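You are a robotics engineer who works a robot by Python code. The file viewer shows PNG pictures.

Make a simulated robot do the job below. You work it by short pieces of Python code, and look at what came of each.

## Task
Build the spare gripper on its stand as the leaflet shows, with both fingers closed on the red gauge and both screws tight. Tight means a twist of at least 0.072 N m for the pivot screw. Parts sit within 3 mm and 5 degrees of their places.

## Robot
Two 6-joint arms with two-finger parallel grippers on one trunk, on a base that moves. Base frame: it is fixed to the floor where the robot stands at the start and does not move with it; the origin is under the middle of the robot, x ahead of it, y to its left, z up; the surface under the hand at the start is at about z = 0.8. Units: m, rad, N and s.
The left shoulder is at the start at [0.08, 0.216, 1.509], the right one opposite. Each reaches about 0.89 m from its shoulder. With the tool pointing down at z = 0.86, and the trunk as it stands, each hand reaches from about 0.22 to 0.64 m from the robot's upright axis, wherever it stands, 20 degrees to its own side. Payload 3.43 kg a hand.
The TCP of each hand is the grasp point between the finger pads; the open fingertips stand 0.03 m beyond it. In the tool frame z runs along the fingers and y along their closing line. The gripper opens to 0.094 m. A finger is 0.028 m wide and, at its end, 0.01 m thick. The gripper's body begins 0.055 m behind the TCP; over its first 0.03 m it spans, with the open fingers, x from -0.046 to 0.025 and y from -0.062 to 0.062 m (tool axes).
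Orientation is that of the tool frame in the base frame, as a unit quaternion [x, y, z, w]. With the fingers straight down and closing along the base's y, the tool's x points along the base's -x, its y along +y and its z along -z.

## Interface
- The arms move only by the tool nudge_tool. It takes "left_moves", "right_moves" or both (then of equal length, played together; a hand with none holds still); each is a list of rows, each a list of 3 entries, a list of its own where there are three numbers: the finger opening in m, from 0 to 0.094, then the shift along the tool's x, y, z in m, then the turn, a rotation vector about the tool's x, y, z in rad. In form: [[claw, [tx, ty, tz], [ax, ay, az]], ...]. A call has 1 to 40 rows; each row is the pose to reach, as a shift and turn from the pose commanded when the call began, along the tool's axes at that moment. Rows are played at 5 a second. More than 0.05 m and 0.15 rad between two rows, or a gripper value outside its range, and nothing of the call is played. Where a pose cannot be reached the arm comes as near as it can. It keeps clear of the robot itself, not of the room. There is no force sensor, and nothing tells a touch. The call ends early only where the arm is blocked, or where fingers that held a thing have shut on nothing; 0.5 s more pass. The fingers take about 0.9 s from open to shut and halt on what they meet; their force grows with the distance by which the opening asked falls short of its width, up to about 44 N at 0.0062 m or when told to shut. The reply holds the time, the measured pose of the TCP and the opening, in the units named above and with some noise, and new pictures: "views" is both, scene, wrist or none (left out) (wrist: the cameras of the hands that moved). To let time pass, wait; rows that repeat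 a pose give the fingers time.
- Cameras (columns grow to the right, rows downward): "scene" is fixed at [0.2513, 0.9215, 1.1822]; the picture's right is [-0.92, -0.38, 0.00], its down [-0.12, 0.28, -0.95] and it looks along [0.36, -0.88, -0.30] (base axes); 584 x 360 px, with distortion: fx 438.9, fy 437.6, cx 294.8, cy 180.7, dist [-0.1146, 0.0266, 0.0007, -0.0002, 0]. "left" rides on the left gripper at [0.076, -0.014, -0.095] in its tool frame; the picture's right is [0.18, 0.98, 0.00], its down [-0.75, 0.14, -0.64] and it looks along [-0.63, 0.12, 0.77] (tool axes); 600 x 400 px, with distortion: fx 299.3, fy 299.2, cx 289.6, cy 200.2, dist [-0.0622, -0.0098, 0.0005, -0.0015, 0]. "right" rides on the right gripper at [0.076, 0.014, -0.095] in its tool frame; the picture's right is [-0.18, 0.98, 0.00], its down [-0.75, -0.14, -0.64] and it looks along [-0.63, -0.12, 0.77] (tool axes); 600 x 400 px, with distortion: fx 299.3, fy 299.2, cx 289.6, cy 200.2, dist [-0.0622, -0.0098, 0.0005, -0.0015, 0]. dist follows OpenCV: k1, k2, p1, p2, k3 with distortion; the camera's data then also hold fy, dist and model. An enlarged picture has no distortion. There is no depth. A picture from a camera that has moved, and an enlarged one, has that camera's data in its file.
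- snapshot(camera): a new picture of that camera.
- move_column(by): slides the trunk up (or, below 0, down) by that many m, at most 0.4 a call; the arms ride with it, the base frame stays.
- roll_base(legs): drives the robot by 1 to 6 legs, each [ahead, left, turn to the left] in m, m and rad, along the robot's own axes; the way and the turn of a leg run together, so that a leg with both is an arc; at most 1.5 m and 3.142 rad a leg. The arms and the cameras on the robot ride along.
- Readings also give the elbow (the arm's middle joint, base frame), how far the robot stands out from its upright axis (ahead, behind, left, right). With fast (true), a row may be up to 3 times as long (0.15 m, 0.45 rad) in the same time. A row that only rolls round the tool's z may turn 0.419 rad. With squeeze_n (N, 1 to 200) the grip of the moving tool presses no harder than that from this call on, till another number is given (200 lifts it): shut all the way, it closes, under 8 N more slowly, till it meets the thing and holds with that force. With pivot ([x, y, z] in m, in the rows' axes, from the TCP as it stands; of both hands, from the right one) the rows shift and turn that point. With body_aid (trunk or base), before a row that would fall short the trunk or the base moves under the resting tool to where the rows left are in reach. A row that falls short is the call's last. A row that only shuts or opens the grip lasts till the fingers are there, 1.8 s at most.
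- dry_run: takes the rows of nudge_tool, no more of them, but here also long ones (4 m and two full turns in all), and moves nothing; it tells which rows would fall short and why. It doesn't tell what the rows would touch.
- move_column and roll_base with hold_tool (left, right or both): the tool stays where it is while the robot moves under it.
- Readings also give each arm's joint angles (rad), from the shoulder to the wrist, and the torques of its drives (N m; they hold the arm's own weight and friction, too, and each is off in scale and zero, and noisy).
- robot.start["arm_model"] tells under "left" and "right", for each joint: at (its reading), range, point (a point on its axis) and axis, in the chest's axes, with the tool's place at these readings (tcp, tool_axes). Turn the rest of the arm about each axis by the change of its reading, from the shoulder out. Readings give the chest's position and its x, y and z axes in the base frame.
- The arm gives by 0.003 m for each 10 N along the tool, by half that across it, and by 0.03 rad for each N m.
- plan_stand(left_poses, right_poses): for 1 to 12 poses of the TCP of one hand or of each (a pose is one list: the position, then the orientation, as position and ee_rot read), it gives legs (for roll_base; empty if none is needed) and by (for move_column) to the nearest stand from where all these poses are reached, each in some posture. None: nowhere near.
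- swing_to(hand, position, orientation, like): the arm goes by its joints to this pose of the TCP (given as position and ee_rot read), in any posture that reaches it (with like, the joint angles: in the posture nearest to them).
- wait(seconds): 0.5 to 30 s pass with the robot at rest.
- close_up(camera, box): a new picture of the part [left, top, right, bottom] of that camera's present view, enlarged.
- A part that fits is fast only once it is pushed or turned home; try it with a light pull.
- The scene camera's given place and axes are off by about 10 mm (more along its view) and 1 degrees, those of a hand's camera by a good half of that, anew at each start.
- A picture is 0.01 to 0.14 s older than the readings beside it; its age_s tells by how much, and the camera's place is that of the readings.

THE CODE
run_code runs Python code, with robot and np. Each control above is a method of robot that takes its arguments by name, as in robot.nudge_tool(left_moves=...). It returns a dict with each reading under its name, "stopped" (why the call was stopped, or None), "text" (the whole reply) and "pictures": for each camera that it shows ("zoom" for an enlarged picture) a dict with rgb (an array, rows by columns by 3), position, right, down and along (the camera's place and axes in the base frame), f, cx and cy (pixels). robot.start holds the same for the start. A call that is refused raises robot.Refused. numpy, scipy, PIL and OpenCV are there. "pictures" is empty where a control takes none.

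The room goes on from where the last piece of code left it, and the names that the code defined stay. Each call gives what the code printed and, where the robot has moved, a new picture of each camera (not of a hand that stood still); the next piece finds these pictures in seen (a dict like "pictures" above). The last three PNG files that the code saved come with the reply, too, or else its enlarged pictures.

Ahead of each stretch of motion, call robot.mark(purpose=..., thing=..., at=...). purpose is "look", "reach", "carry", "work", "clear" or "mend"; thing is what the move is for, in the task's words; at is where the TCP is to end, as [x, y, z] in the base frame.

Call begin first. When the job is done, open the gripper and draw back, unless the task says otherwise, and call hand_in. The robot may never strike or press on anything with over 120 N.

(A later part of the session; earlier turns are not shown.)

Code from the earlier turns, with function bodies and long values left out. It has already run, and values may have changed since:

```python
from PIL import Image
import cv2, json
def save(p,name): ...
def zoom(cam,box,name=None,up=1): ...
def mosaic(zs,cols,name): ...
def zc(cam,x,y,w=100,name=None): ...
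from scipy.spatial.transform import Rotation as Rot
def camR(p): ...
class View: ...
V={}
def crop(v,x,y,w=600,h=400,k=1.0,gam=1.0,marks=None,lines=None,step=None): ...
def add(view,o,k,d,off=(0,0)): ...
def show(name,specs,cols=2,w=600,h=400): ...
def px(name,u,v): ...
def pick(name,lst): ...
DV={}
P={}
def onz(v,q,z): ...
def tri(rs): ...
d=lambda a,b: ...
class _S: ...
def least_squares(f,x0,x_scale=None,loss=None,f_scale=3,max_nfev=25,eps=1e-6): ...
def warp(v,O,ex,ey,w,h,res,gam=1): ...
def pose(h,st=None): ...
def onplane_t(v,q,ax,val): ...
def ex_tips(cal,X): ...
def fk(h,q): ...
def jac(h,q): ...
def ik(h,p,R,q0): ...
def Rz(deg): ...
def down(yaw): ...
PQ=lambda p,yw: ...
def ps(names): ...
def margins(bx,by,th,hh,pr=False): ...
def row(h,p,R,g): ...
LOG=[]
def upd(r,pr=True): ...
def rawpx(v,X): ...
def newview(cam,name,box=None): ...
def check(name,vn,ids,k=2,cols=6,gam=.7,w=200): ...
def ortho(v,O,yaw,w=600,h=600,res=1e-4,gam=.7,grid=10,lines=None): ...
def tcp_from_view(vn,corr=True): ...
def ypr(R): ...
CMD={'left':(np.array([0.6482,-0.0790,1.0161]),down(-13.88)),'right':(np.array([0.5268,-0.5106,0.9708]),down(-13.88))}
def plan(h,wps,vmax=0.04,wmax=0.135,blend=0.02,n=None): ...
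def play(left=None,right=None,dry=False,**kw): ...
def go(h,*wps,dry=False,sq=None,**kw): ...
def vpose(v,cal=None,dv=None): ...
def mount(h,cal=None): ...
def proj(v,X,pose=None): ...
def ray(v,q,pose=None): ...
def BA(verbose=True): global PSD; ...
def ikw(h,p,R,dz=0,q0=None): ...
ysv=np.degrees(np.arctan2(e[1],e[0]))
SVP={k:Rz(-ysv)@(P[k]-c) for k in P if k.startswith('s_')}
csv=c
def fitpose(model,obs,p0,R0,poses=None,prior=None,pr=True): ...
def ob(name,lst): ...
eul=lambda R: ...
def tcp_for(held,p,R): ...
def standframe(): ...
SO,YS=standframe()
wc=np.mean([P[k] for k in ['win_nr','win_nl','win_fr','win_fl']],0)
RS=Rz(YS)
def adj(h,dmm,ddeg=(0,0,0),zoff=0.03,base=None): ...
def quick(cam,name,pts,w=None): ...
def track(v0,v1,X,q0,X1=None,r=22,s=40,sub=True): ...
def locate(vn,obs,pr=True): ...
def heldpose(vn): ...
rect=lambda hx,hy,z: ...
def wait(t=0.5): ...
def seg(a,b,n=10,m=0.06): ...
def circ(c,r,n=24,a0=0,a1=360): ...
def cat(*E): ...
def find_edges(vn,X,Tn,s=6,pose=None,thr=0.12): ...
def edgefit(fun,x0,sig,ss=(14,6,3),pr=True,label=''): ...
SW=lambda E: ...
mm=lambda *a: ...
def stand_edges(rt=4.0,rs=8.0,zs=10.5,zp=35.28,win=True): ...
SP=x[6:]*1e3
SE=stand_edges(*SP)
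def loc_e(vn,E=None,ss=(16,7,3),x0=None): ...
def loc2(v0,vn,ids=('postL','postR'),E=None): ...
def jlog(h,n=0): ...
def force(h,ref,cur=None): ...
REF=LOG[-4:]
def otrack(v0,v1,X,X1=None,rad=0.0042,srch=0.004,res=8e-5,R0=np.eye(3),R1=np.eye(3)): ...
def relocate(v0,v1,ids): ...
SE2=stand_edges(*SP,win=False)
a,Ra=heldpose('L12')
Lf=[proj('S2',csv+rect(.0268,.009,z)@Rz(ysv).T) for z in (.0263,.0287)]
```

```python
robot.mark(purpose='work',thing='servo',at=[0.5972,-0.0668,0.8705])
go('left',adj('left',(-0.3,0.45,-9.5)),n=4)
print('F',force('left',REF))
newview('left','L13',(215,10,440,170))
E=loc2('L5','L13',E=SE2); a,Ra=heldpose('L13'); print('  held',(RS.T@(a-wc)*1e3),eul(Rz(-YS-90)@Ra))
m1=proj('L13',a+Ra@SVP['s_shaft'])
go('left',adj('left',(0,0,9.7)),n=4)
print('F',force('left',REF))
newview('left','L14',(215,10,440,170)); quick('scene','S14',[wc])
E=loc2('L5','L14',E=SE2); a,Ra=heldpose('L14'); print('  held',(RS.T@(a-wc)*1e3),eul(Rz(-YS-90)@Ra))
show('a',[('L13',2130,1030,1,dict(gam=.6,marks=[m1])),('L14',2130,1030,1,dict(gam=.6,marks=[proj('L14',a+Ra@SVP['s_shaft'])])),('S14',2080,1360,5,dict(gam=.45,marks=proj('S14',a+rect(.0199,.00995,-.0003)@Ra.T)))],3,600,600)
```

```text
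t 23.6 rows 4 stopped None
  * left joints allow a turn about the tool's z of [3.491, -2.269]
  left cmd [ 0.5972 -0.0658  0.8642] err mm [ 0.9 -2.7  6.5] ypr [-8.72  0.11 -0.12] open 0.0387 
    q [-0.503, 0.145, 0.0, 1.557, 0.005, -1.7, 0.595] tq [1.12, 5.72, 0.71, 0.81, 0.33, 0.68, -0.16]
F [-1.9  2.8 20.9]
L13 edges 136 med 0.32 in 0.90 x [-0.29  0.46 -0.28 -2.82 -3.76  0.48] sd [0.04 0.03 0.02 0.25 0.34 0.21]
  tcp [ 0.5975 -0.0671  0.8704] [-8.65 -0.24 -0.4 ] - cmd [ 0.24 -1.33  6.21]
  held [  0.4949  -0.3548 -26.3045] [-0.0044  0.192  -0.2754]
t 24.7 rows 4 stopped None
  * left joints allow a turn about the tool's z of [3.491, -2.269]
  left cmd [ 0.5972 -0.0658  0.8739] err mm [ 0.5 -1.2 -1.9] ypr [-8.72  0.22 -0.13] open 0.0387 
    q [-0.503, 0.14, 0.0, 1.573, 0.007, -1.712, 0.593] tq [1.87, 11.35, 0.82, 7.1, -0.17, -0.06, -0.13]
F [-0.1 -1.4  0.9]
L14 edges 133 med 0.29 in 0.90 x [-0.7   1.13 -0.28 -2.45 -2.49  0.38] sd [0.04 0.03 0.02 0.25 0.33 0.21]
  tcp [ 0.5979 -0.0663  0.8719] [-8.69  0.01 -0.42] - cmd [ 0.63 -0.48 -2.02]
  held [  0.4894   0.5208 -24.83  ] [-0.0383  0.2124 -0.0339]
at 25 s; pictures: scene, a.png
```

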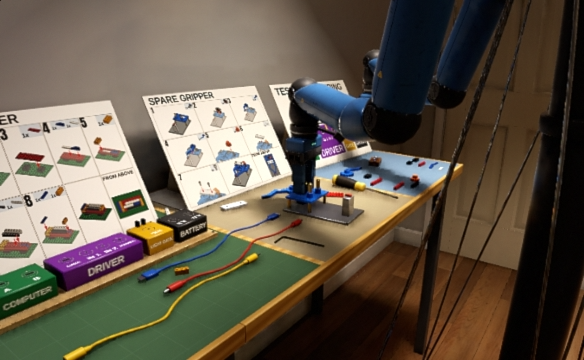

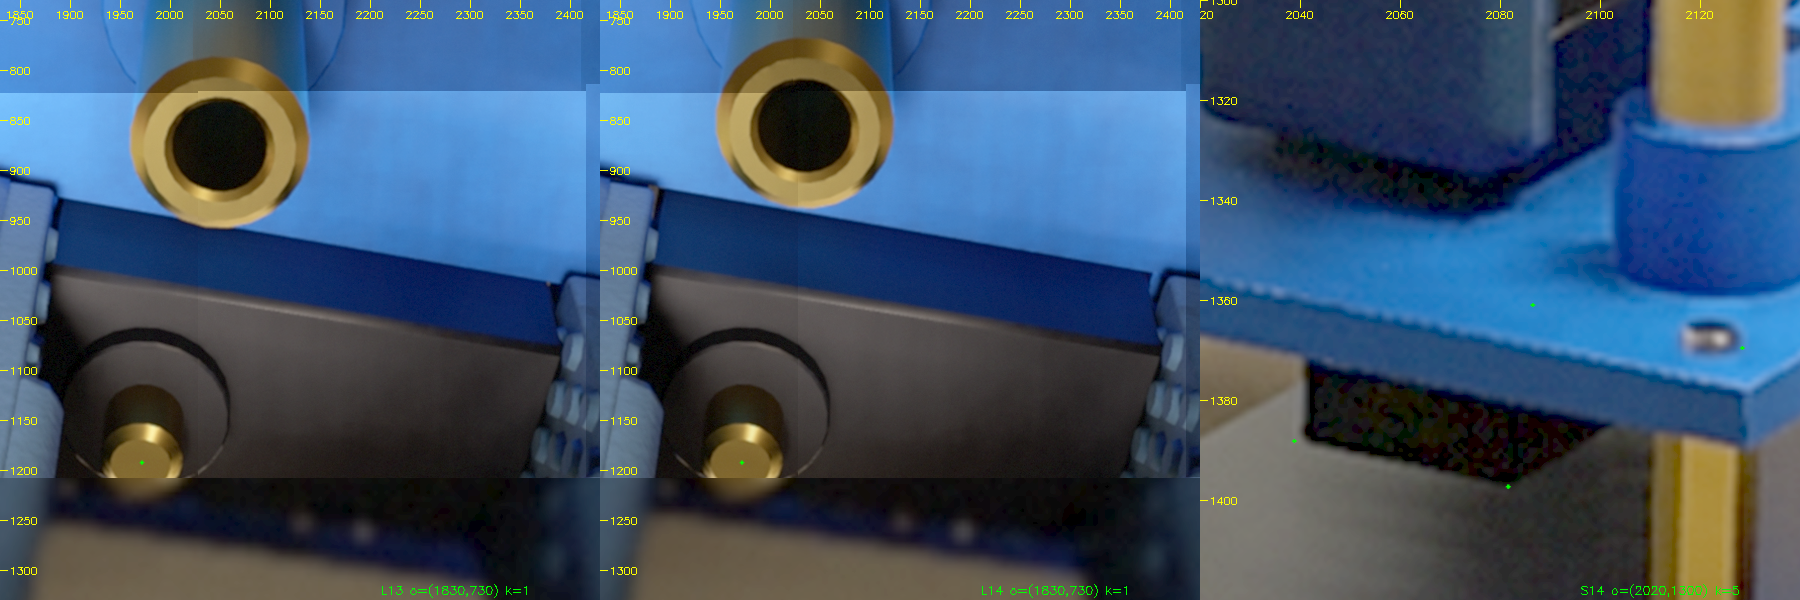

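```python
def finger_edges(side,prm,parts='all'):
    """local frame: origin on the axis at the gear's top face; side +1 for L, -1 for R"""
    s=side; pts=prm.reshape(-1,2); Q=lambda i:np.array([pts[i][0],s*pts[i][1],0])
    E={'o1':seg(Q(0),Q(1),14,.12),'o2':seg(Q(1),Q(2),14),'o3':seg(Q(2),Q(3),8),'tip':seg(Q(3),Q(4),4,.2),'i3':seg(Q(4),Q(5),8),'i2':seg(Q(5),Q(6),14),'i1':seg(Q(6),Q(7),12,.12)}
    return cat(*[E[k] for k in E if parts=='all' or k in parts])
FP0=mm(-11.07,13.45, -43.9,19.9, -77.85,-5.16, -98.2,-9.2, -98.16,-14.92, -73.94,-14.9, -43.96,7.8, -17.38,-0.83)
def place(E,p,R): return p+E[0]@R.T,E[1]@R.T
def teeth(side,ks,rr=17.45): return cat(*[circ([0,0,0],rr*1e-3,2,a-1.5,a+1.5) for a in [18*k+(9 if side>0 else 0) for k in ks]])
def fun(x):
    out=[]
    for vn,s,hb,yw,i in (('L1',1,'Lhub',-128.4,0),('R1',-1,'Rhub',84.4,3)):
        p=np.r_[P[hb][:2]+x[i:i+2],P['Lelb_o'][2]]; R=Rz(yw+np.degrees(x[i+2]))
        E=cat(finger_edges(s,x[9:]),circ([0,0,x[6]],x[7],30),teeth(s,range(-5,5),x[8]*1e3))
        out.append((vn,None,*place(E,p,R)))
    return out
x,M=edgefit(fun,np.r_[np.zeros(6),0.0101,0.0052,0.01745,FP0],[.001,.001,1e-4,.001,.001,.02,.0005,.001,.001]+[.0005]*16,ss=(4,2))
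FP=x[9:].copy(); HZ,HR,RR=x[6:9]
FL=(np.r_[P['Lhub'][:2]+x[:2],P['Lelb_o'][2]],-128.4+np.degrees(x[2])); FR=(np.r_[P['Rhub'][:2]+x[3:5],P['Lelb_o'][2]],84.4+np.degrees(x[5])); print(FL,FR)
im=ortho('L0',SO+RS@mm(-89,0,17.5),YS,500,400,1e-4,grid=5)
Image.fromarray(im).save('b.png')
robot.mark(purpose='carry',thing='servo',at=[0.5975,-0.0667,0.8705])
pl=plan('left',[adj('left',(-0.1,-0.35,-2.0))],n=2); pl.append((*pl[-1][:2],0.046))
play(left=pl)
CMD['left']=(CMD['left'][0]+[0,-0.0003,-0.0015],CMD['left'][1])
robot.mark(purpose='reach',thing='left finger',at=[float(FL[0][0]),float(FL[0][1]),0.8365])
p0=CMD['left'][0]
go('left',(p0+[0.001,0,0.032],down(-14),0.046),((0.645,-0.135,0.895),down(-95),0.038),(np.r_[FL[0][:2],0.853],down(FL[1]),0.032),blend=0.03)
newview('left','L15',(215,0,400,200))
show('a',[('L15',2150,720,.9,dict(gam=.7,marks=proj('L15',place(cat(finger_edges(1,FP),circ([0,0,HZ],HR)),FL[0],Rz(FL[1]))[0])))],1,1000,1100)
```

```text
edges 248 med 0.12 in 1.00 x [  0.08  -0.08  -0.     0.11  -0.01   0.27  10.04   5.19  17.49 -11.08  13.39 -43.96  19.98 -78.07  -5.08 -98.12  -9.16 -98.13 -14.91 -74.03 -14.8
 -44.     7.87 -17.43  -0.97] sd [0.02 0.02 0.1  0.02 0.02 0.49 0.06 0.01 0.02 0.49 0.11 0.08 0.05 0.13 0.08 0.09 0.07 0.09 0.06 0.09 0.06 0.07 0.05 0.47 0.17]
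(array([ 0.6659, -0.1645,  0.8054]), np.float64(-128.4000508876601)) (array([ 0.5722, -0.3906,  0.8054]), np.float64(84.41546429290986))
t 25.6 rows 3 stopped None
  * left joints allow a turn about the tool's z of [3.491, -2.269]
  left cmd [ 0.5971 -0.0661  0.8719] err mm [-1.  -1.5 -0.4] ypr [-8.72  0.11 -0.12] open 0.0459 
    q [-0.506, 0.14, 0.0, 1.567, 0.005, -1.707, 0.599] tq [0.63, 10.98, 0.86, 5.98, 0.0, -0.11, -0.13]
t 29.7 rows 18 stopped None
  * left joints allow a turn about the tool's z of [1.571, -4.363]
  left cmd [ 0.6659 -0.1645  0.853 ] err mm [ 0.9 -1.4  0.1] ypr [-128.3    0.     0. ] open 0.0336 
    q [-0.557, 0.522, 0.0, 0.944, 0.0, -1.468, -1.442] tq [1.4, 18.5, 0.9, 7.38, -0.02, -0.06, -0.09]
at 30 s; pictures: scene, left, b.png, a.png
```

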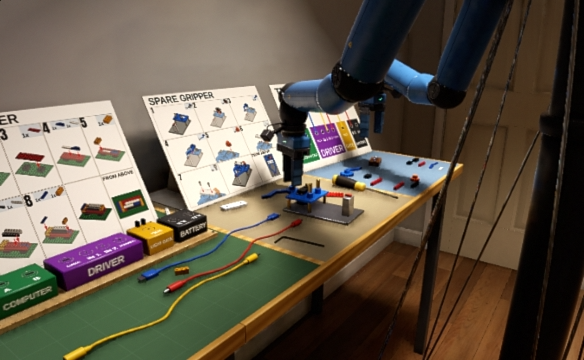

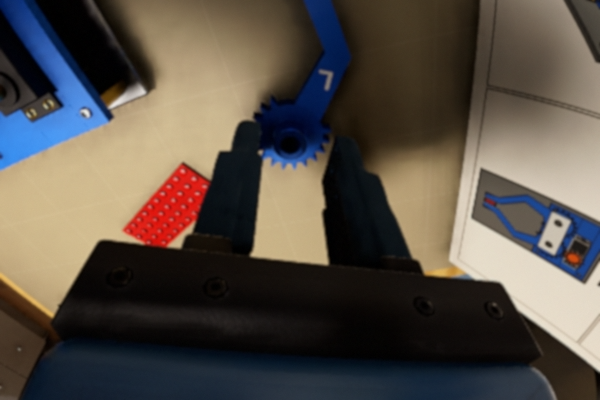

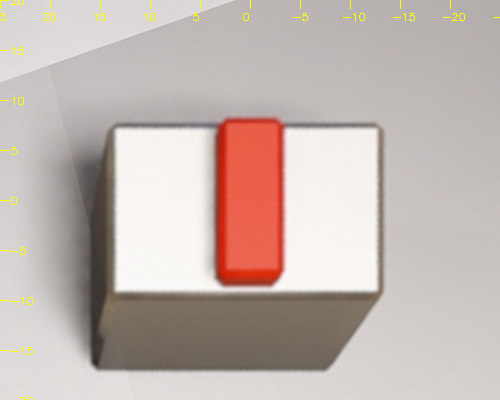

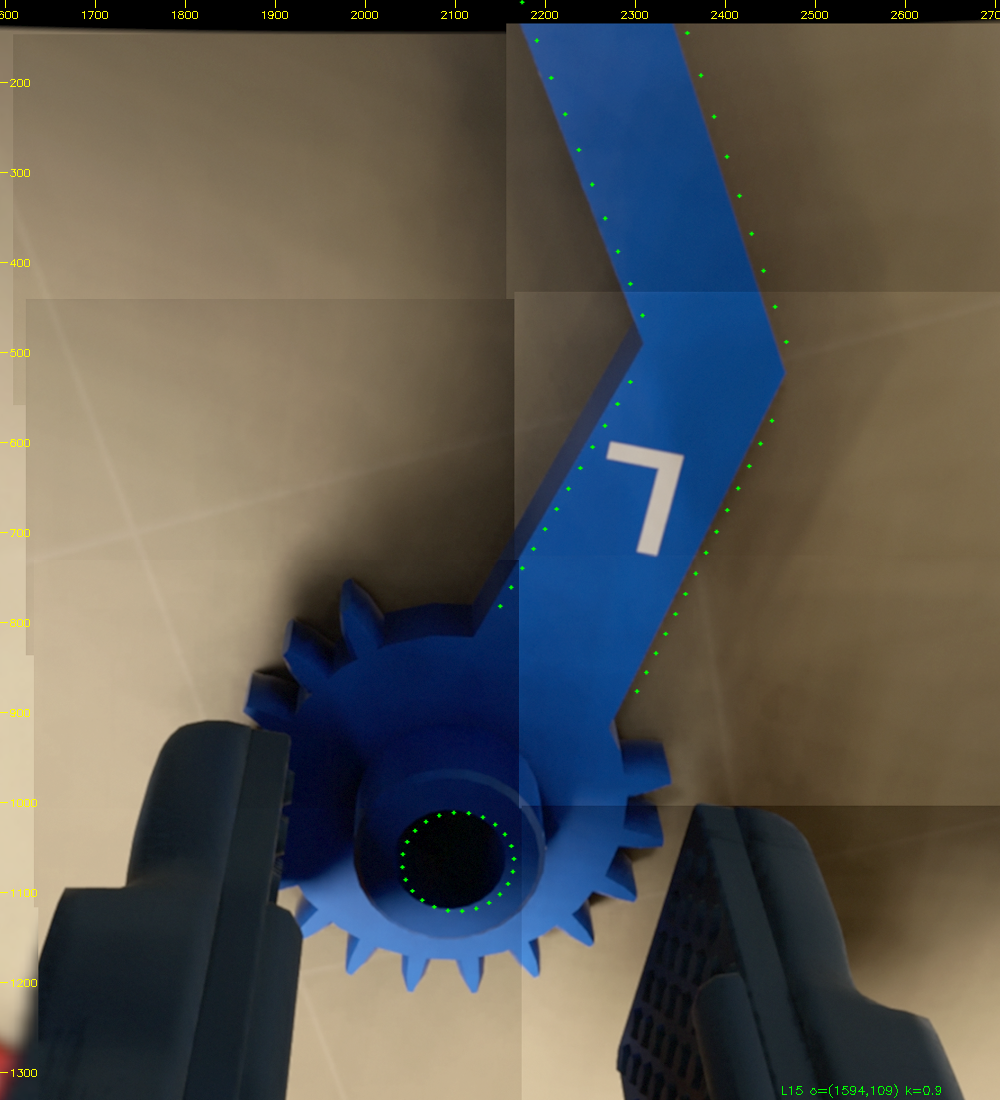

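```python
v=V['L15']
for k in ['pl_fr','red_fl','lf_c','lf_i']: v.tile(*rawpx(v,P[k]))
check('c','L15',['pl_fr','red_fl','lf_c','lf_i','Lhub','Lelb_o','Lelb_i'],k=2,cols=4,w=300)
```

```text
at 30 s; pictures: c.png
```

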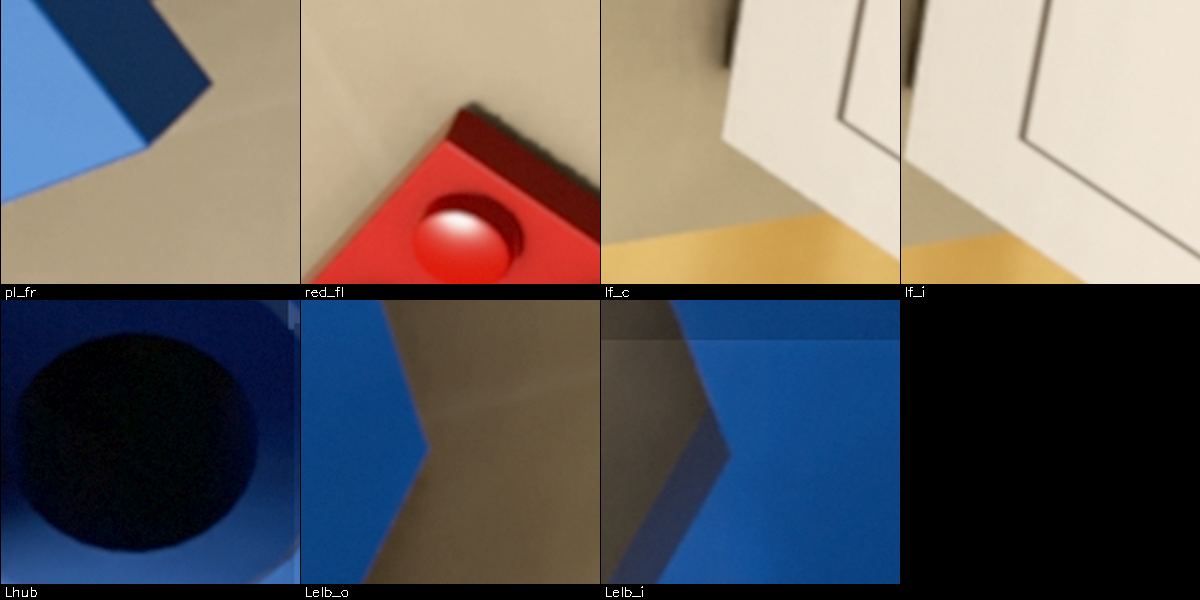

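```python
pick('c',[('pl_fr',146,147),('red_fl',446,139),('lf_c',722,139),('lf_i',1022,138),('Lhub',136,442),('Lelb_o',429,449),('Lelb_i',730,454)])
dL=FL[0]-P['Lhub']; dR=FR[0]-P['Rhub']
BA(['postL','postR','Lhub','mat_tan'])
def refresh():
    global SO,YS,RS,wc,FL,FR
    SO,YS=standframe(); RS=Rz(YS); wc=np.mean([P[k] for k in ['win_nr','win_nl','win_fr','win_fl']],0)
    FL=(P['Lhub']+dL,FL[1]); FR=(P['Rhub']+dR,FR[1]); print(SO,YS)
refresh()
p,R=tcp_from_view('L15'); print(p,ypr(R),FL)
tgt=FL[0]+[0,0,0.0312]; dlt=tgt-p; print(dlt)
pl=plan('left',[(CMD['left'][0]+dlt*[.6,.6,1],None,0.024)],n=4); pl.append((*pl[-1][:2],0.0))
play(left=pl,squeeze_n=25)
newview('left','L16',(235,0,380,200)); quick('scene','S16',[FL[0]+[0.02,0,0]])
print(tcp_from_view('L16')[0])
show('a',[('L16',2150,720,.8,dict(gam=.6,marks=proj('L16',place(cat(finger_edges(1,FP),circ([0,0,HZ],HR)),FL[0],Rz(FL[1]))[0]))),('S16',1980,1290,2.4,dict(gam=.6,marks=proj('S16',place(finger_edges(1,FP),FL[0],Rz(FL[1]))[0])))],2,850,1000)
```

```text
scene mm/mrad [  8.22   2.3   28.47  16.67  25.76 -10.02  -1.02] sd [1.04 1.06 1.61 0.95 0.96 1.12 1.67]
left mm/mrad [-2.81  1.19 -0.26 -0.86  4.82  8.51 -0.65] sd [0.19 0.26 0.59 1.32 1.02 0.86 1.29]
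right mm/mrad [-4.77  5.11 -5.16  7.26  3.5   5.71  0.19] sd [0.27 0.37 0.67 2.1  1.48 1.03 1.74]
L0 31 rms 0.68 dv [-0.12 -0.18  0.52 -0.29  0.42 -0.04] []
L1 18 rms 0.41 dv [-0.23 -0.79 -0.17 -0.45  0.17 -0.55] []
L15 7 rms 0.37 dv [ 0.46  0.03  0.91 -0.6   0.09  1.17] []
L2 3 rms 0.35 dv [-0.04  0.37  1.15 -0.27 -0.18 -0.03] []
L3 13 rms 0.22 dv [-0.18 -0.23 -0.1  -0.27 -0.02 -0.34] []
L5 10 rms 0.29 dv [ 0.22  1.06 -0.35  0.64  0.32 -0.05] []
R0 22 rms 0.67 dv [-0.05 -0.76 -0.32  0.17  0.56 -0.28] []
R1 10 rms 0.38 dv [ 0.01  0.47 -0.37  0.3  -0.27 -0.32] []
S0 40 rms 0.54 dv [ 0.  0. -0.  0.  0.  0.] []
S1 2 rms 0.48 dv [-0. -0.  0. -0. -0. -0.] []
S3 10 rms 0.55 dv [ 0.  0.  0.  0. -0.  0.] []
postL [ 0.5695 -0.0329  0.8718] [0.4 0.4 0.5]
postR [ 0.5632 -0.0724  0.8718] [0.4 0.4 0.5]
Lhub [ 0.6657 -0.1644  0.8154] [0.4 0.4 0.5]
mat_tan [0.4581 0.1958 0.7981] [0.4 0.5 0.6]
[ 0.5663 -0.0527  0.8365] -8.993273497070149
[ 0.6665 -0.1657  0.8527] [-128.2971    0.0076    0.0148] (array([ 0.6658, -0.1645,  0.8054]), np.float64(-128.4000508876601))
[-0.0007  0.0013 -0.0161]
t 31.2 rows 5 stopped None
  * left joints allow a turn about the tool's z of [1.571, -4.363]
  left cmd [ 0.6655 -0.1637  0.8369] err mm [ 0.4 -2.   1.7] ypr [-128.3    0.     0. ] open 0.017 
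    q [-0.555, 0.541, 0.0, 0.864, 0.0, -1.405, -1.442] tq [1.43, 18.16, 0.96, 6.09, -0.05, 0.06, -0.18]
[ 0.6663 -0.1656  0.8367]
at 31 s; pictures: scene, left, a.png
```

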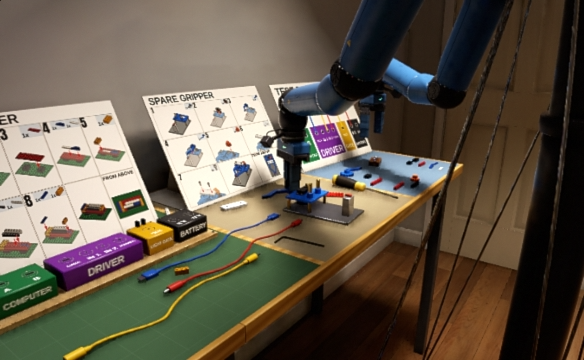

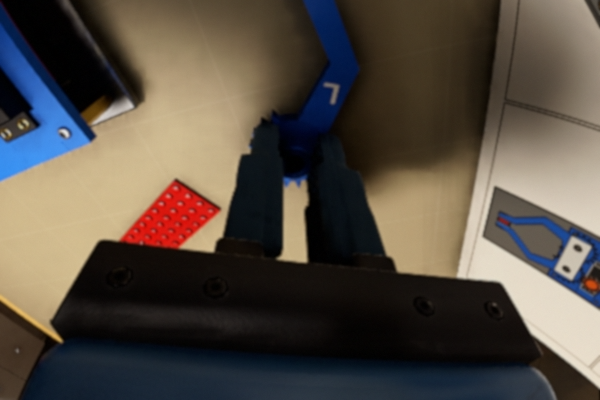

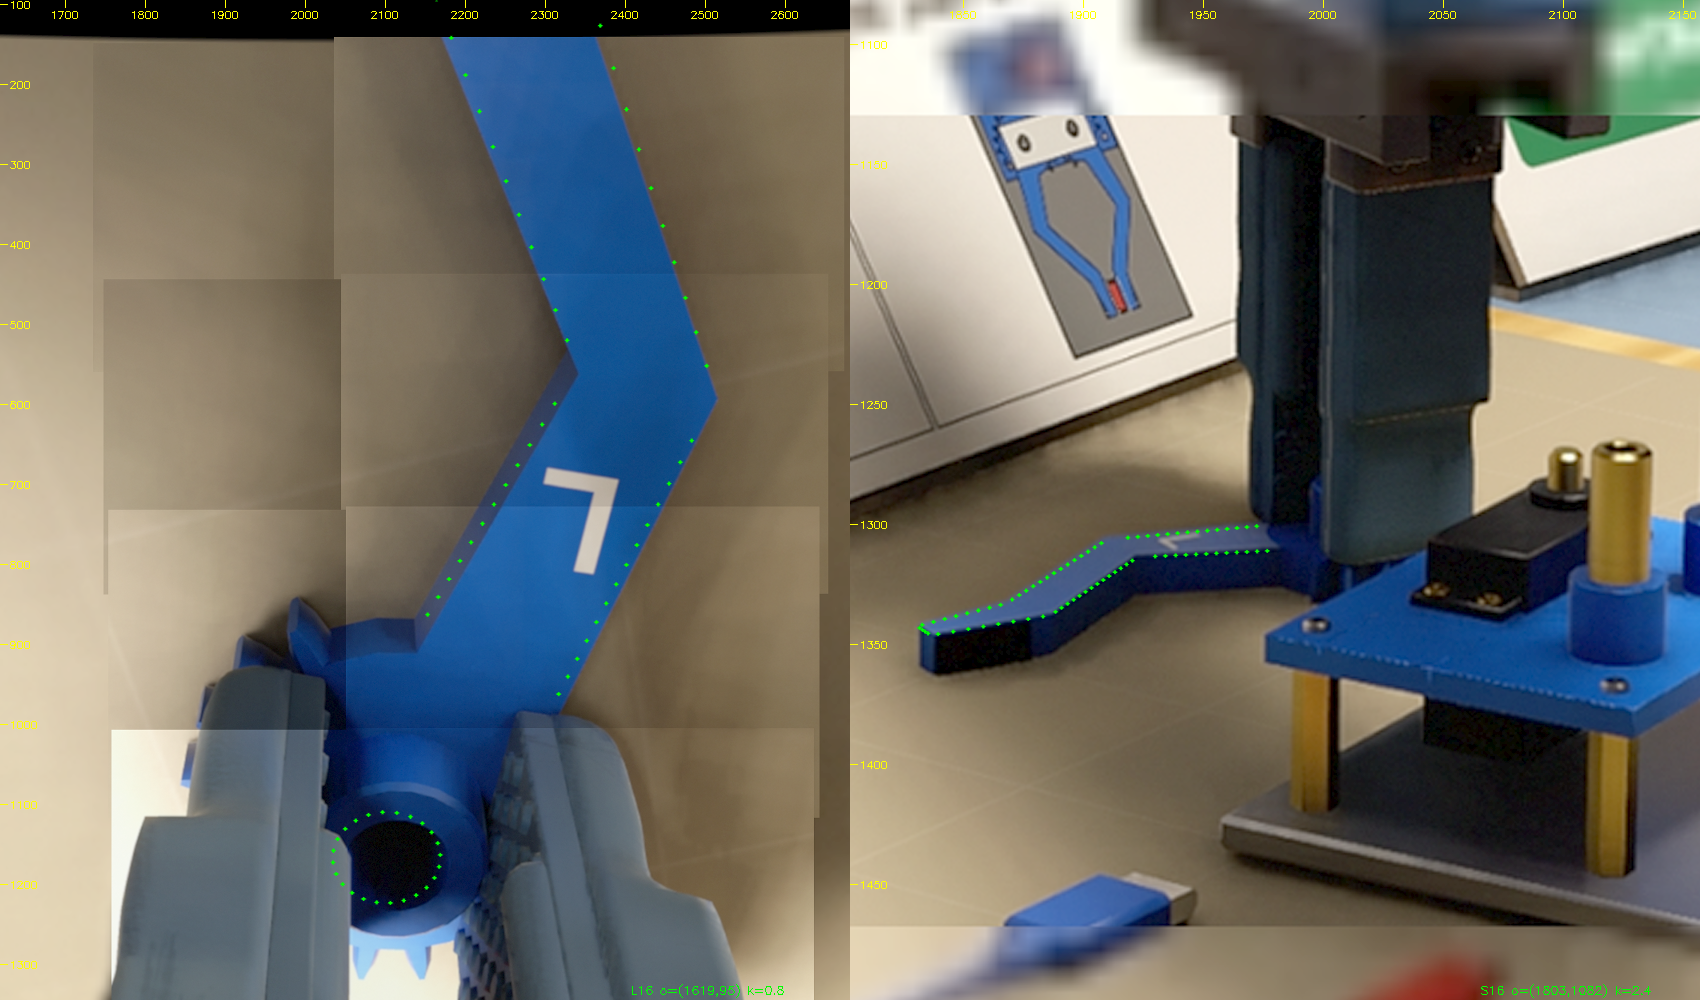

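```python
robot.mark(purpose='carry',thing='left finger',at=[float(P['postL'][0]),float(P['postL'][1]),0.888])
p0=CMD['left'][0]; pt=np.r_[P['postL'][:2]+(RS@mm(0.5,0,0))[:2],0.9155]
go('left',(p0+[-0.002,0.002,0.06],down(-116)),(np.r_[p0[:2]*.6+pt[:2]*.4,0.935],down(-75)),(pt+[0,0,0.014],down(YS-0.6)),(pt,down(YS-0.6)),blend=0.025)
newview('left','L17',(130,0,380,200)); quick('scene','S17',[SO+RS@mm(-30,0,35),SO+RS@mm(-90,0,30)])
p,R=tcp_from_view('L17'); print(p,ypr(R))
HELD=(np.array([0.0005,0,0.0313]),down(0).T)
a,Ra=heldpose('L17')
FE=cat(finger_edges(1,FP,['o1','o2','i1','i2']),circ([0,0,HZ],HR,20,-30,200))
show('a',[('L17',1900,760,.8,dict(gam=.6,marks=np.vstack([proj('L17',place(FE,a,Ra)[0]),proj('L17',SW(SE)[0])])))],1,1300,1050)
show('b',[('S17',2200,1290,3,dict(gam=.6,marks=proj('S17',place(finger_edges(1,FP),a,Ra)[0])))],1,1400,800)
```

```text
t 35.3 rows 18 stopped None
  * left joints allow a turn about the tool's z of [3.491, -2.443]
  left cmd [ 0.57   -0.033   0.9155] err mm [-1.9 -0.9  2. ] ypr [-9.64 -0.12 -0.1 ] open 0.0167 
    q [-0.496, 0.033, 0.0, 1.838, -0.002, -1.869, 0.567] tq [1.05, 10.59, 0.86, 6.49, -0.13, 0.08, -0.17]
[ 0.5702 -0.0338  0.9152] [-9.8231 -0.142  -0.0183]
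at 35 s; pictures: scene, left, a.png, b.png
```

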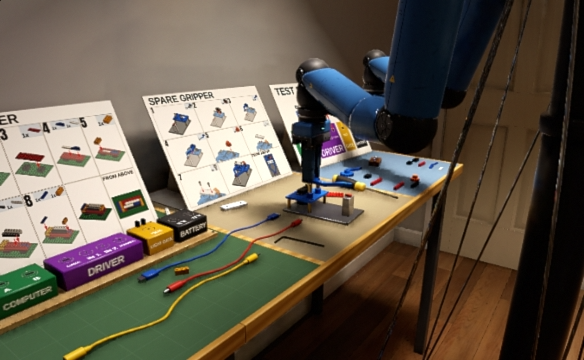

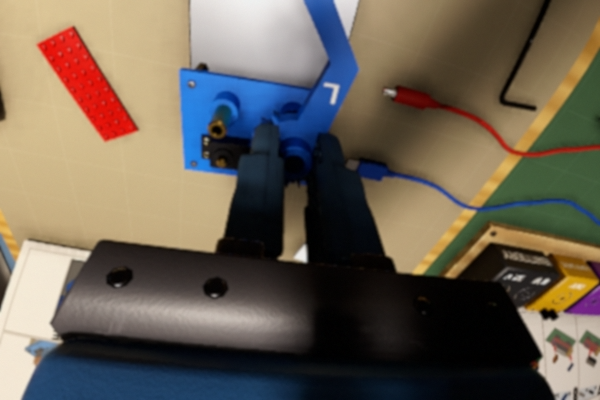

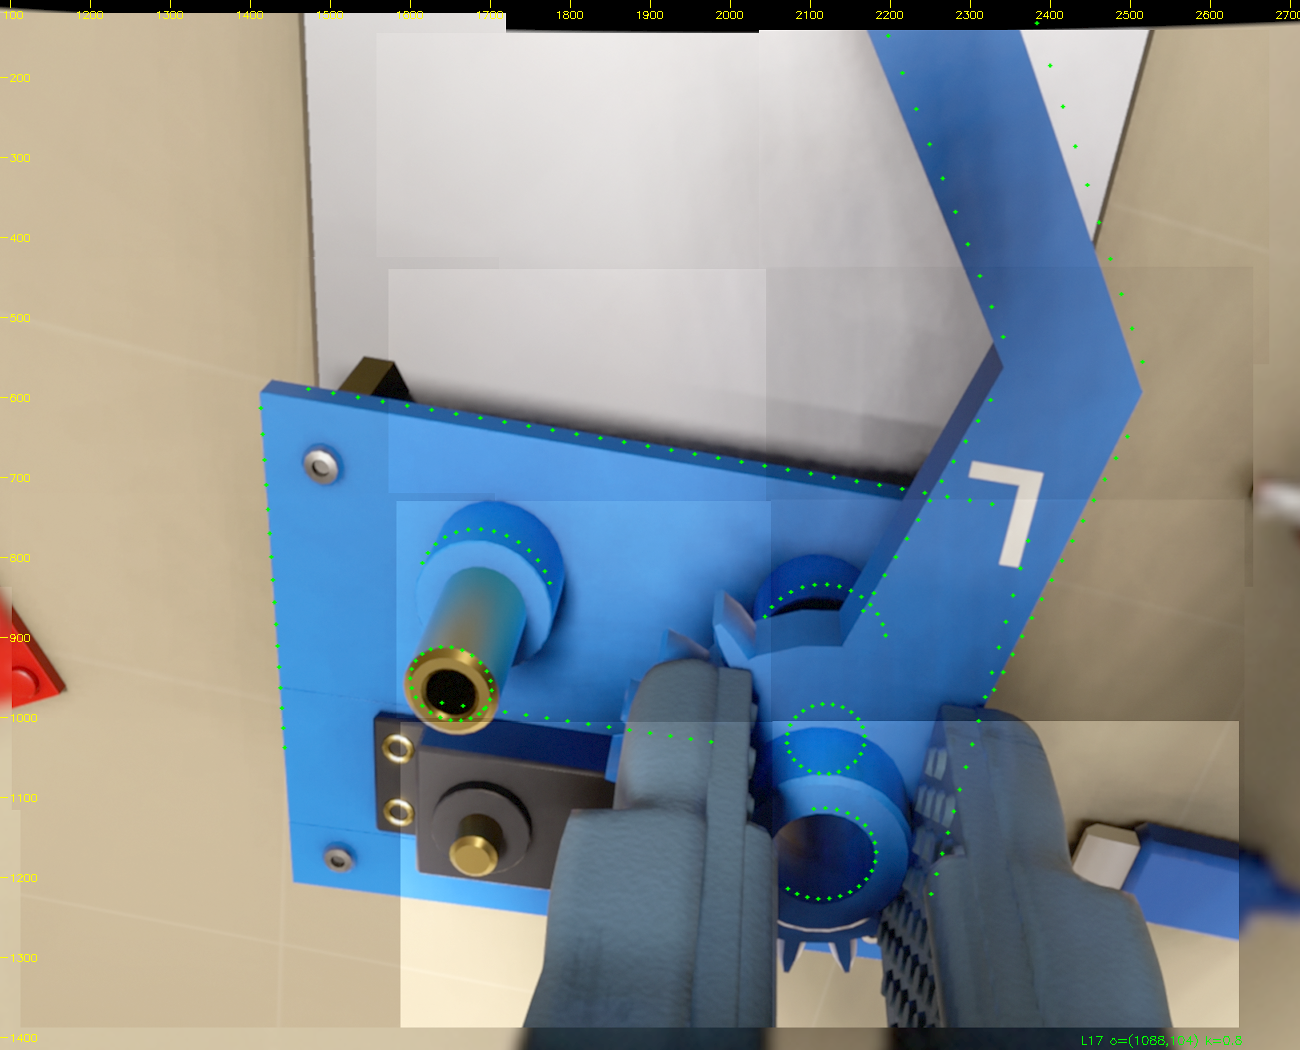

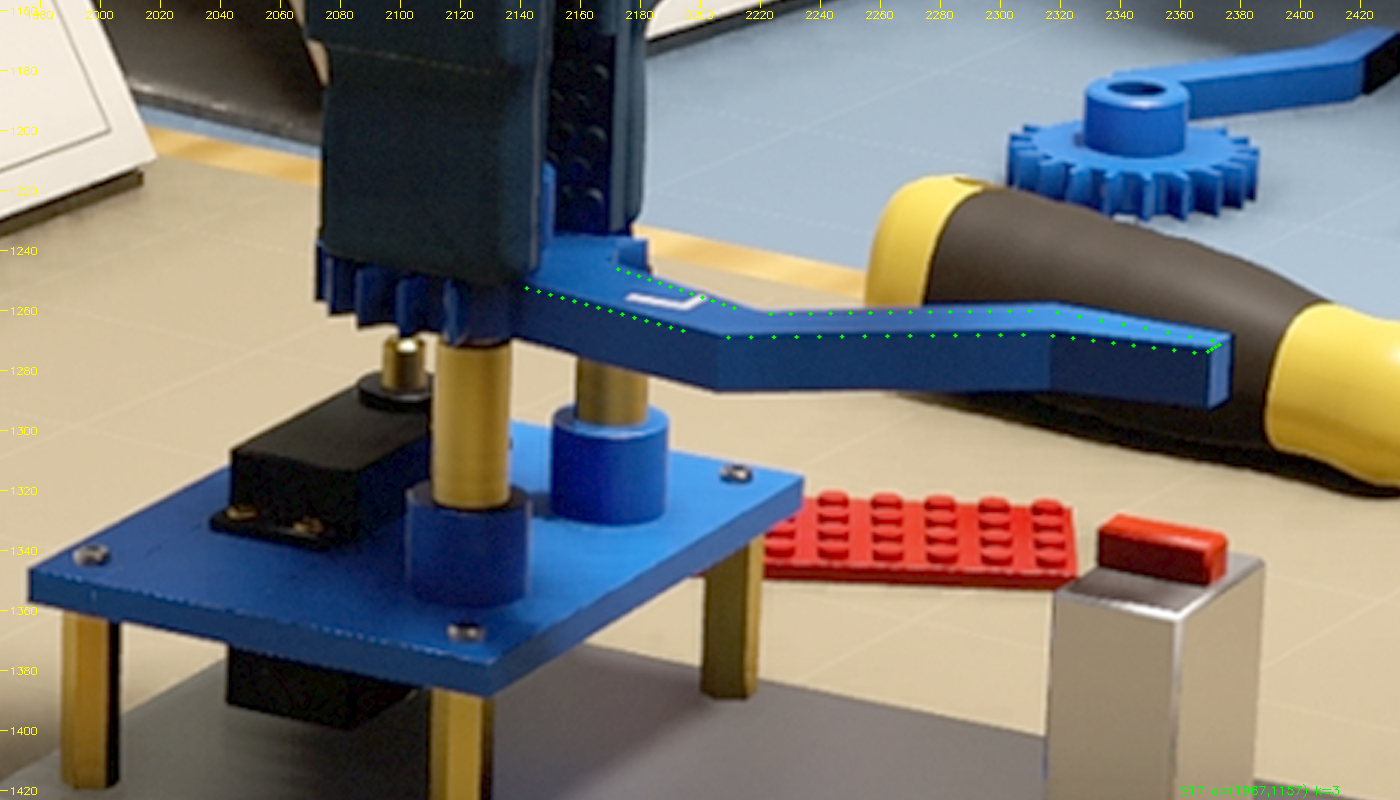

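```python
def stand_sel(near=(-48.1,44),right=True,left=True,posts=(20,-20),sleeves=(20,-20),far=None):
    E=[]
    if near: E.append(seg(mm(-15.83,near[0],0),mm(-15.83,near[1],0),max(4,int((near[1]-near[0])/3))))
    if right: E.append(seg(mm(-15.83,-48.1,0),mm(53,-48.1,0),20))
    if left: E.append(seg(mm(-15.83,44,0),mm(53,44,0),20))
    if far: E.append(seg(mm(53.04,far[0],0),mm(53.04,far[1],0),10))
    for y in posts: E.append(circ(mm(0,y,SP[3]),SP[0]*1e-3,24))
    for y in sleeves: E.append(circ(mm(0,y,SP[2]),SP[1]*1e-3,14,110,250))
    return cat(*E)
def fmodel(s):
    q=FP.reshape(-1,2); m={k:np.array([q[i][0],s*q[i][1],0]) for i,k in enumerate(['root_o','elb_o','knee_o','tip_o','tip_i','knee_i','elb_i','root_i'])}; m['hub']=np.array([0,0,HZ]); return m
def fit_e(items,p0,R0,sig=(.002,.002,.002,.02,.02,.02),ss=(4,2)):
    def fun(x):
        R=Rot.from_rotvec(x[3:]).as_matrix()@R0; return [(vn,None,*place(E,p0+x[:3],R)) for vn,E in items]
    x,M=edgefit(fun,np.zeros(6),sig,ss=ss,label='part'); return p0+x[:3],Rot.from_rotvec(x[3:]).as_matrix()@R0
def sethold(vn,a,Ra):
    global HELD
    p,R=tcp_from_view(vn); HELD=(R.T@(a-p),R.T@Ra); print('in hand',HELD[0]*1e3,eul(down(0)@HELD[1]))
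def frep(a,Ra,post):
    b=a+Ra@mm(0,0,-7.8); print('bore mouth - post top (mm)',(RS.T@(b-P[post])*1e3).round(2),'ypr',eul(RS.T@Ra).round(2))
SEL=stand_sel(near=(-48.1,27),left=False,posts=(-20,),sleeves=(-20,),far=(-48,-14))
loc2('L9','L17',['postR'],SEL)
a,Ra=heldpose('L17')
a,Ra=fitpose(fmodel(1),ob('a',[('elb_o',1142,391),('elb_i',1003,366),('hub',822,857),('root_i',843,647)])+ob('b',[('tip_i',1230,334),('elb_o',718,337)]),a,Ra,prior=[.002]*3+[.01]*3)
FS=finger_edges(1,FP,['o1','o2','o3','i3','i2'])
a1,Ra1=fit_e([('L17',FE)],a,Ra); frep(a1,Ra1,'postL')
a,Ra=fit_e([('L17',FE),('S17',FS)],a,Ra); frep(a,Ra,'postL'); sethold('L17',a,Ra)
show('a',[('L17',1900,760,.8,dict(gam=.6,marks=np.vstack([proj('L17',place(FE,a,Ra)[0]),proj('L17',SW(SEL)[0])])))],1,1300,1050)
show('b',[('S17',2220,1290,4,dict(gam=.6,marks=proj('S17',np.vstack([place(FS,a,Ra)[0],place(finger_edges(1,FP,['o1','o2','o3']),a-[0,0,.0078],Ra)[0]]))))],1,1400,500)
```

```text
L17 edges 92 med 0.22 in 0.91 x [-1.18  0.35 -0.07 -0.92  0.43  0.86] sd [0.08 0.09 0.1  0.56 0.46 0.4 ]
  tcp [ 0.569  -0.0335  0.9151] [-9.77 -0.13 -0.07] - cmd [-0.94 -0.45 -0.42]
fit res px [0.5 0.7 1.7 2.7 0.8 0.2] sd [0.06 0.08 0.17 6.65 3.41 2.37]
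part edges 65 med 0.13 in 1.00 x [  0.06  -0.19   0.44  -2.92 -19.63  -6.57] sd [0.03 0.02 0.06 2.08 3.11 0.61]
bore mouth - post top (mm) [ 0.02 -0.54  4.28] ypr [ 0.11 -0.76  0.19]
part edges 123 med 0.25 in 0.93 x [-0.21 -0.2   0.67 -2.6  -3.73 -3.84] sd [0.02 0.02 0.05 1.7  0.93 0.53]
bore mouth - post top (mm) [-0.37 -0.61  4.51] ypr [0.26 0.14 0.07]
in hand [ 0.0681  0.0184 31.0098] [1.0417 0.2652 0.1498]
at 35 s; pictures: a.png, b.png
```

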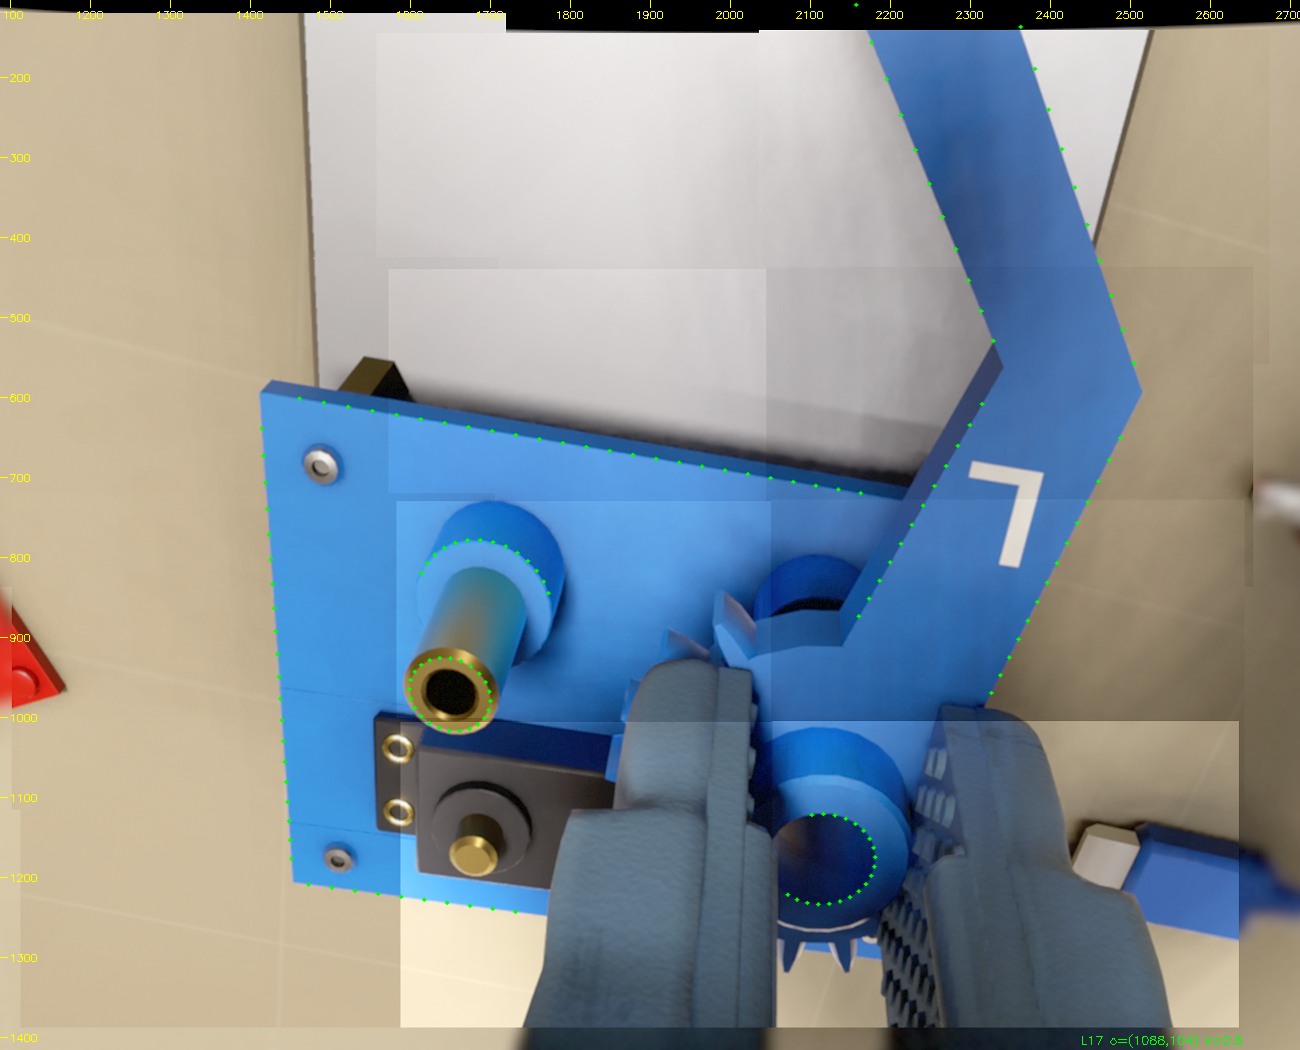

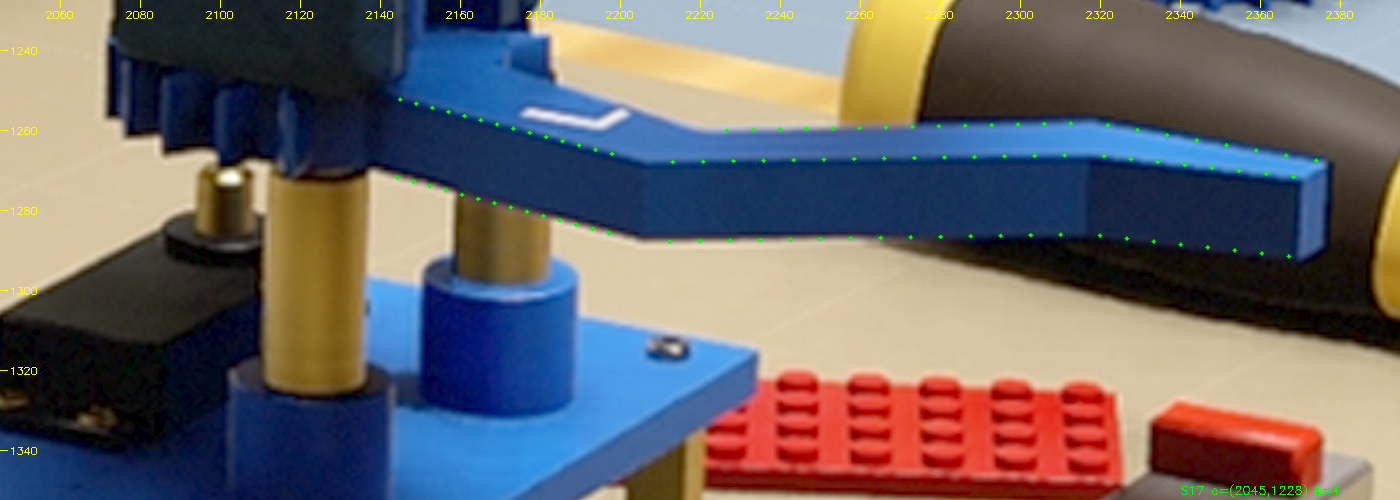

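```python
REF=LOG[-1:]
w1=adj('left',(-0.1,0.4,-2.5),(0,0,-0.9)); w2=adj('left',(0,0,-6.5),base=w1)
go('left',w1,w2,n=6,blend=0)
print('F',force('left',REF))
newview('left','L18',(165,0,380,200)); quick('scene','S18',[SO+RS@mm(-30,0,35),SO+RS@mm(-90,0,30)])
loc2('L17','L18',['postR'],SEL); a,Ra=heldpose('L18'); a,Ra=fit_e([('L18',FE),('S18',FS)],a,Ra); frep(a,Ra,'postL')
show('b',[('S18',2220,1290,4,dict(gam=.6,marks=proj('S18',place(FS,a,Ra)[0])))],1,1400,500)
```

```text
t 36.6 rows 6 stopped None
  * left joints allow a turn about the tool's z of [3.491, -2.443]
  left cmd [ 0.5699 -0.0326  0.9065] err mm [-1.1 -0.9  1.9] ypr [-10.33  -0.11   0.01] open 0.0167 
    q [-0.492, 0.03, 0.0, 1.817, -0.002, -1.845, 0.555] tq [1.54, 9.68, 1.02, 7.72, -0.04, 0.18, -0.15]
F [-0.   0.3 -0.1]
L18 edges 93 med 0.21 in 0.90 x [ 0.94  0.73 -0.92 -1.6   0.2  -1.34] sd [0.07 0.08 0.09 0.51 0.44 0.39]
  tcp [ 0.5698 -0.033   0.9069] [-10.32  -0.05  -0.09] - cmd [-0.11 -0.42  0.43]
part edges 123 med 0.27 in 0.93 x [-0.01  0.01  0.01  0.58 -0.19  0.35] sd [0.02 0.02 0.05 1.71 0.95 0.53]
bore mouth - post top (mm) [ 0.28 -0.04 -3.64] ypr [-0.27  0.21  0.1 ]
at 37 s; pictures: scene, left, b.png
```

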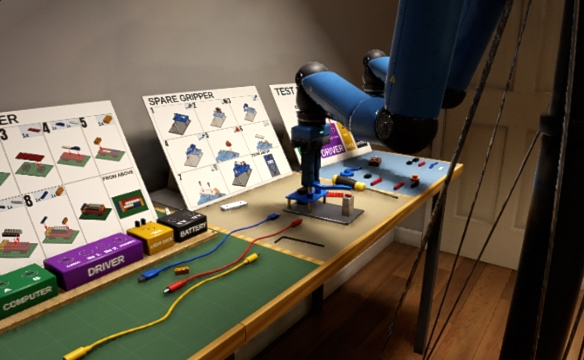

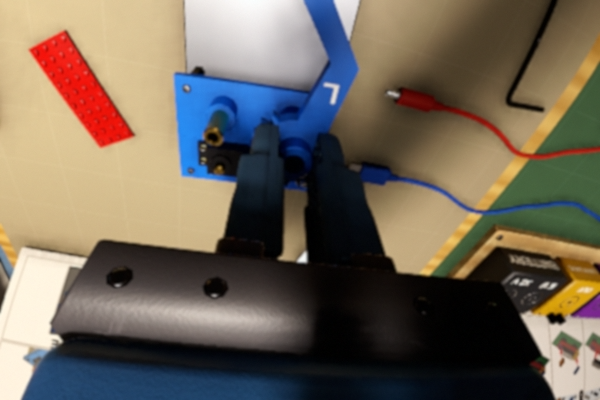

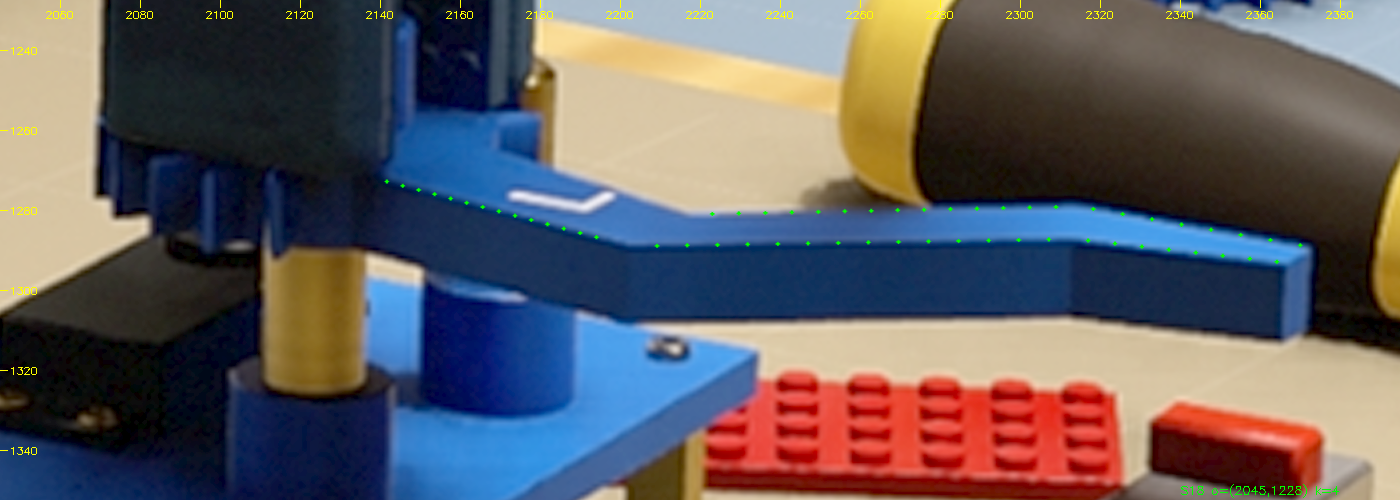

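```python
REF=LOG[-2:]
w1=adj('left',(-0.15,0,-10),(0,-0.05,-0.25)); w2=adj('left',(0,0,-10.3),base=w1)
go('left',w1,w2,n=6,blend=0)
print('F',force('left',REF))
newview('left','L19',(150,0,380,215)); quick('scene','S19',[SO+RS@mm(-30,0,35),SO+RS@mm(-90,0,30)])
SEL=stand_sel(near=(-48.1,16),left=False,posts=(-20,),sleeves=(-20,),far=(-48,-14))
loc2('L18','L19',['postR'],SEL); a,Ra=heldpose('L19'); FE2=finger_edges(1,FP,['o1','o2','i1','i2']); a,Ra=fit_e([('L19',FE2),('S19',FS)],a,Ra); frep(a,Ra,'postL')
show('b',[('S19',2220,1320,4,dict(gam=.6,marks=proj('S19',place(FS,a,Ra)[0])))],1,1400,600)
show('a',[('L19',1900,760,.7,dict(gam=.6,marks=np.vstack([proj('L19',place(FE,a,Ra)[0]),proj('L19',SW(SEL)[0])])))],1,1100,950)
```

```text
t 38.0 rows 6 stopped None
  * left joints allow a turn about the tool's z of [3.491, -2.443]
  left cmd [ 0.5698 -0.0326  0.8862] err mm [ 0.1 -0.8  3.8] ypr [-10.78  -0.1    0.12] open 0.0167 
    q [-0.49, 0.024, 0.0, 1.763, 0.0, -1.787, 0.545] tq [0.88, 7.92, 1.08, 3.87, -0.06, 0.29, -0.14]
F [-0.7  0.7  8.9]
L19 edges 88 med 0.24 in 0.83 x [ 0.03  0.51 -0.07 -2.03  0.24 -0.58] sd [0.06 0.06 0.09 0.48 0.41 0.42]
  tcp [ 0.5696 -0.0326  0.8885] [-10.81  -0.13  -0.12] - cmd [-0.13 -0.01  2.26]
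part edges 103 med 0.18 in 0.96 x [  0.04  -0.14   0.58 -15.09  -5.44  -2.58] sd [0.02 0.04 0.13 3.78 1.58 0.86]
bore mouth - post top (mm) [  0.19   0.08 -21.52] ypr [-0.92 -0.31 -0.77]
at 38 s; pictures: scene, left, b.png, a.png
```

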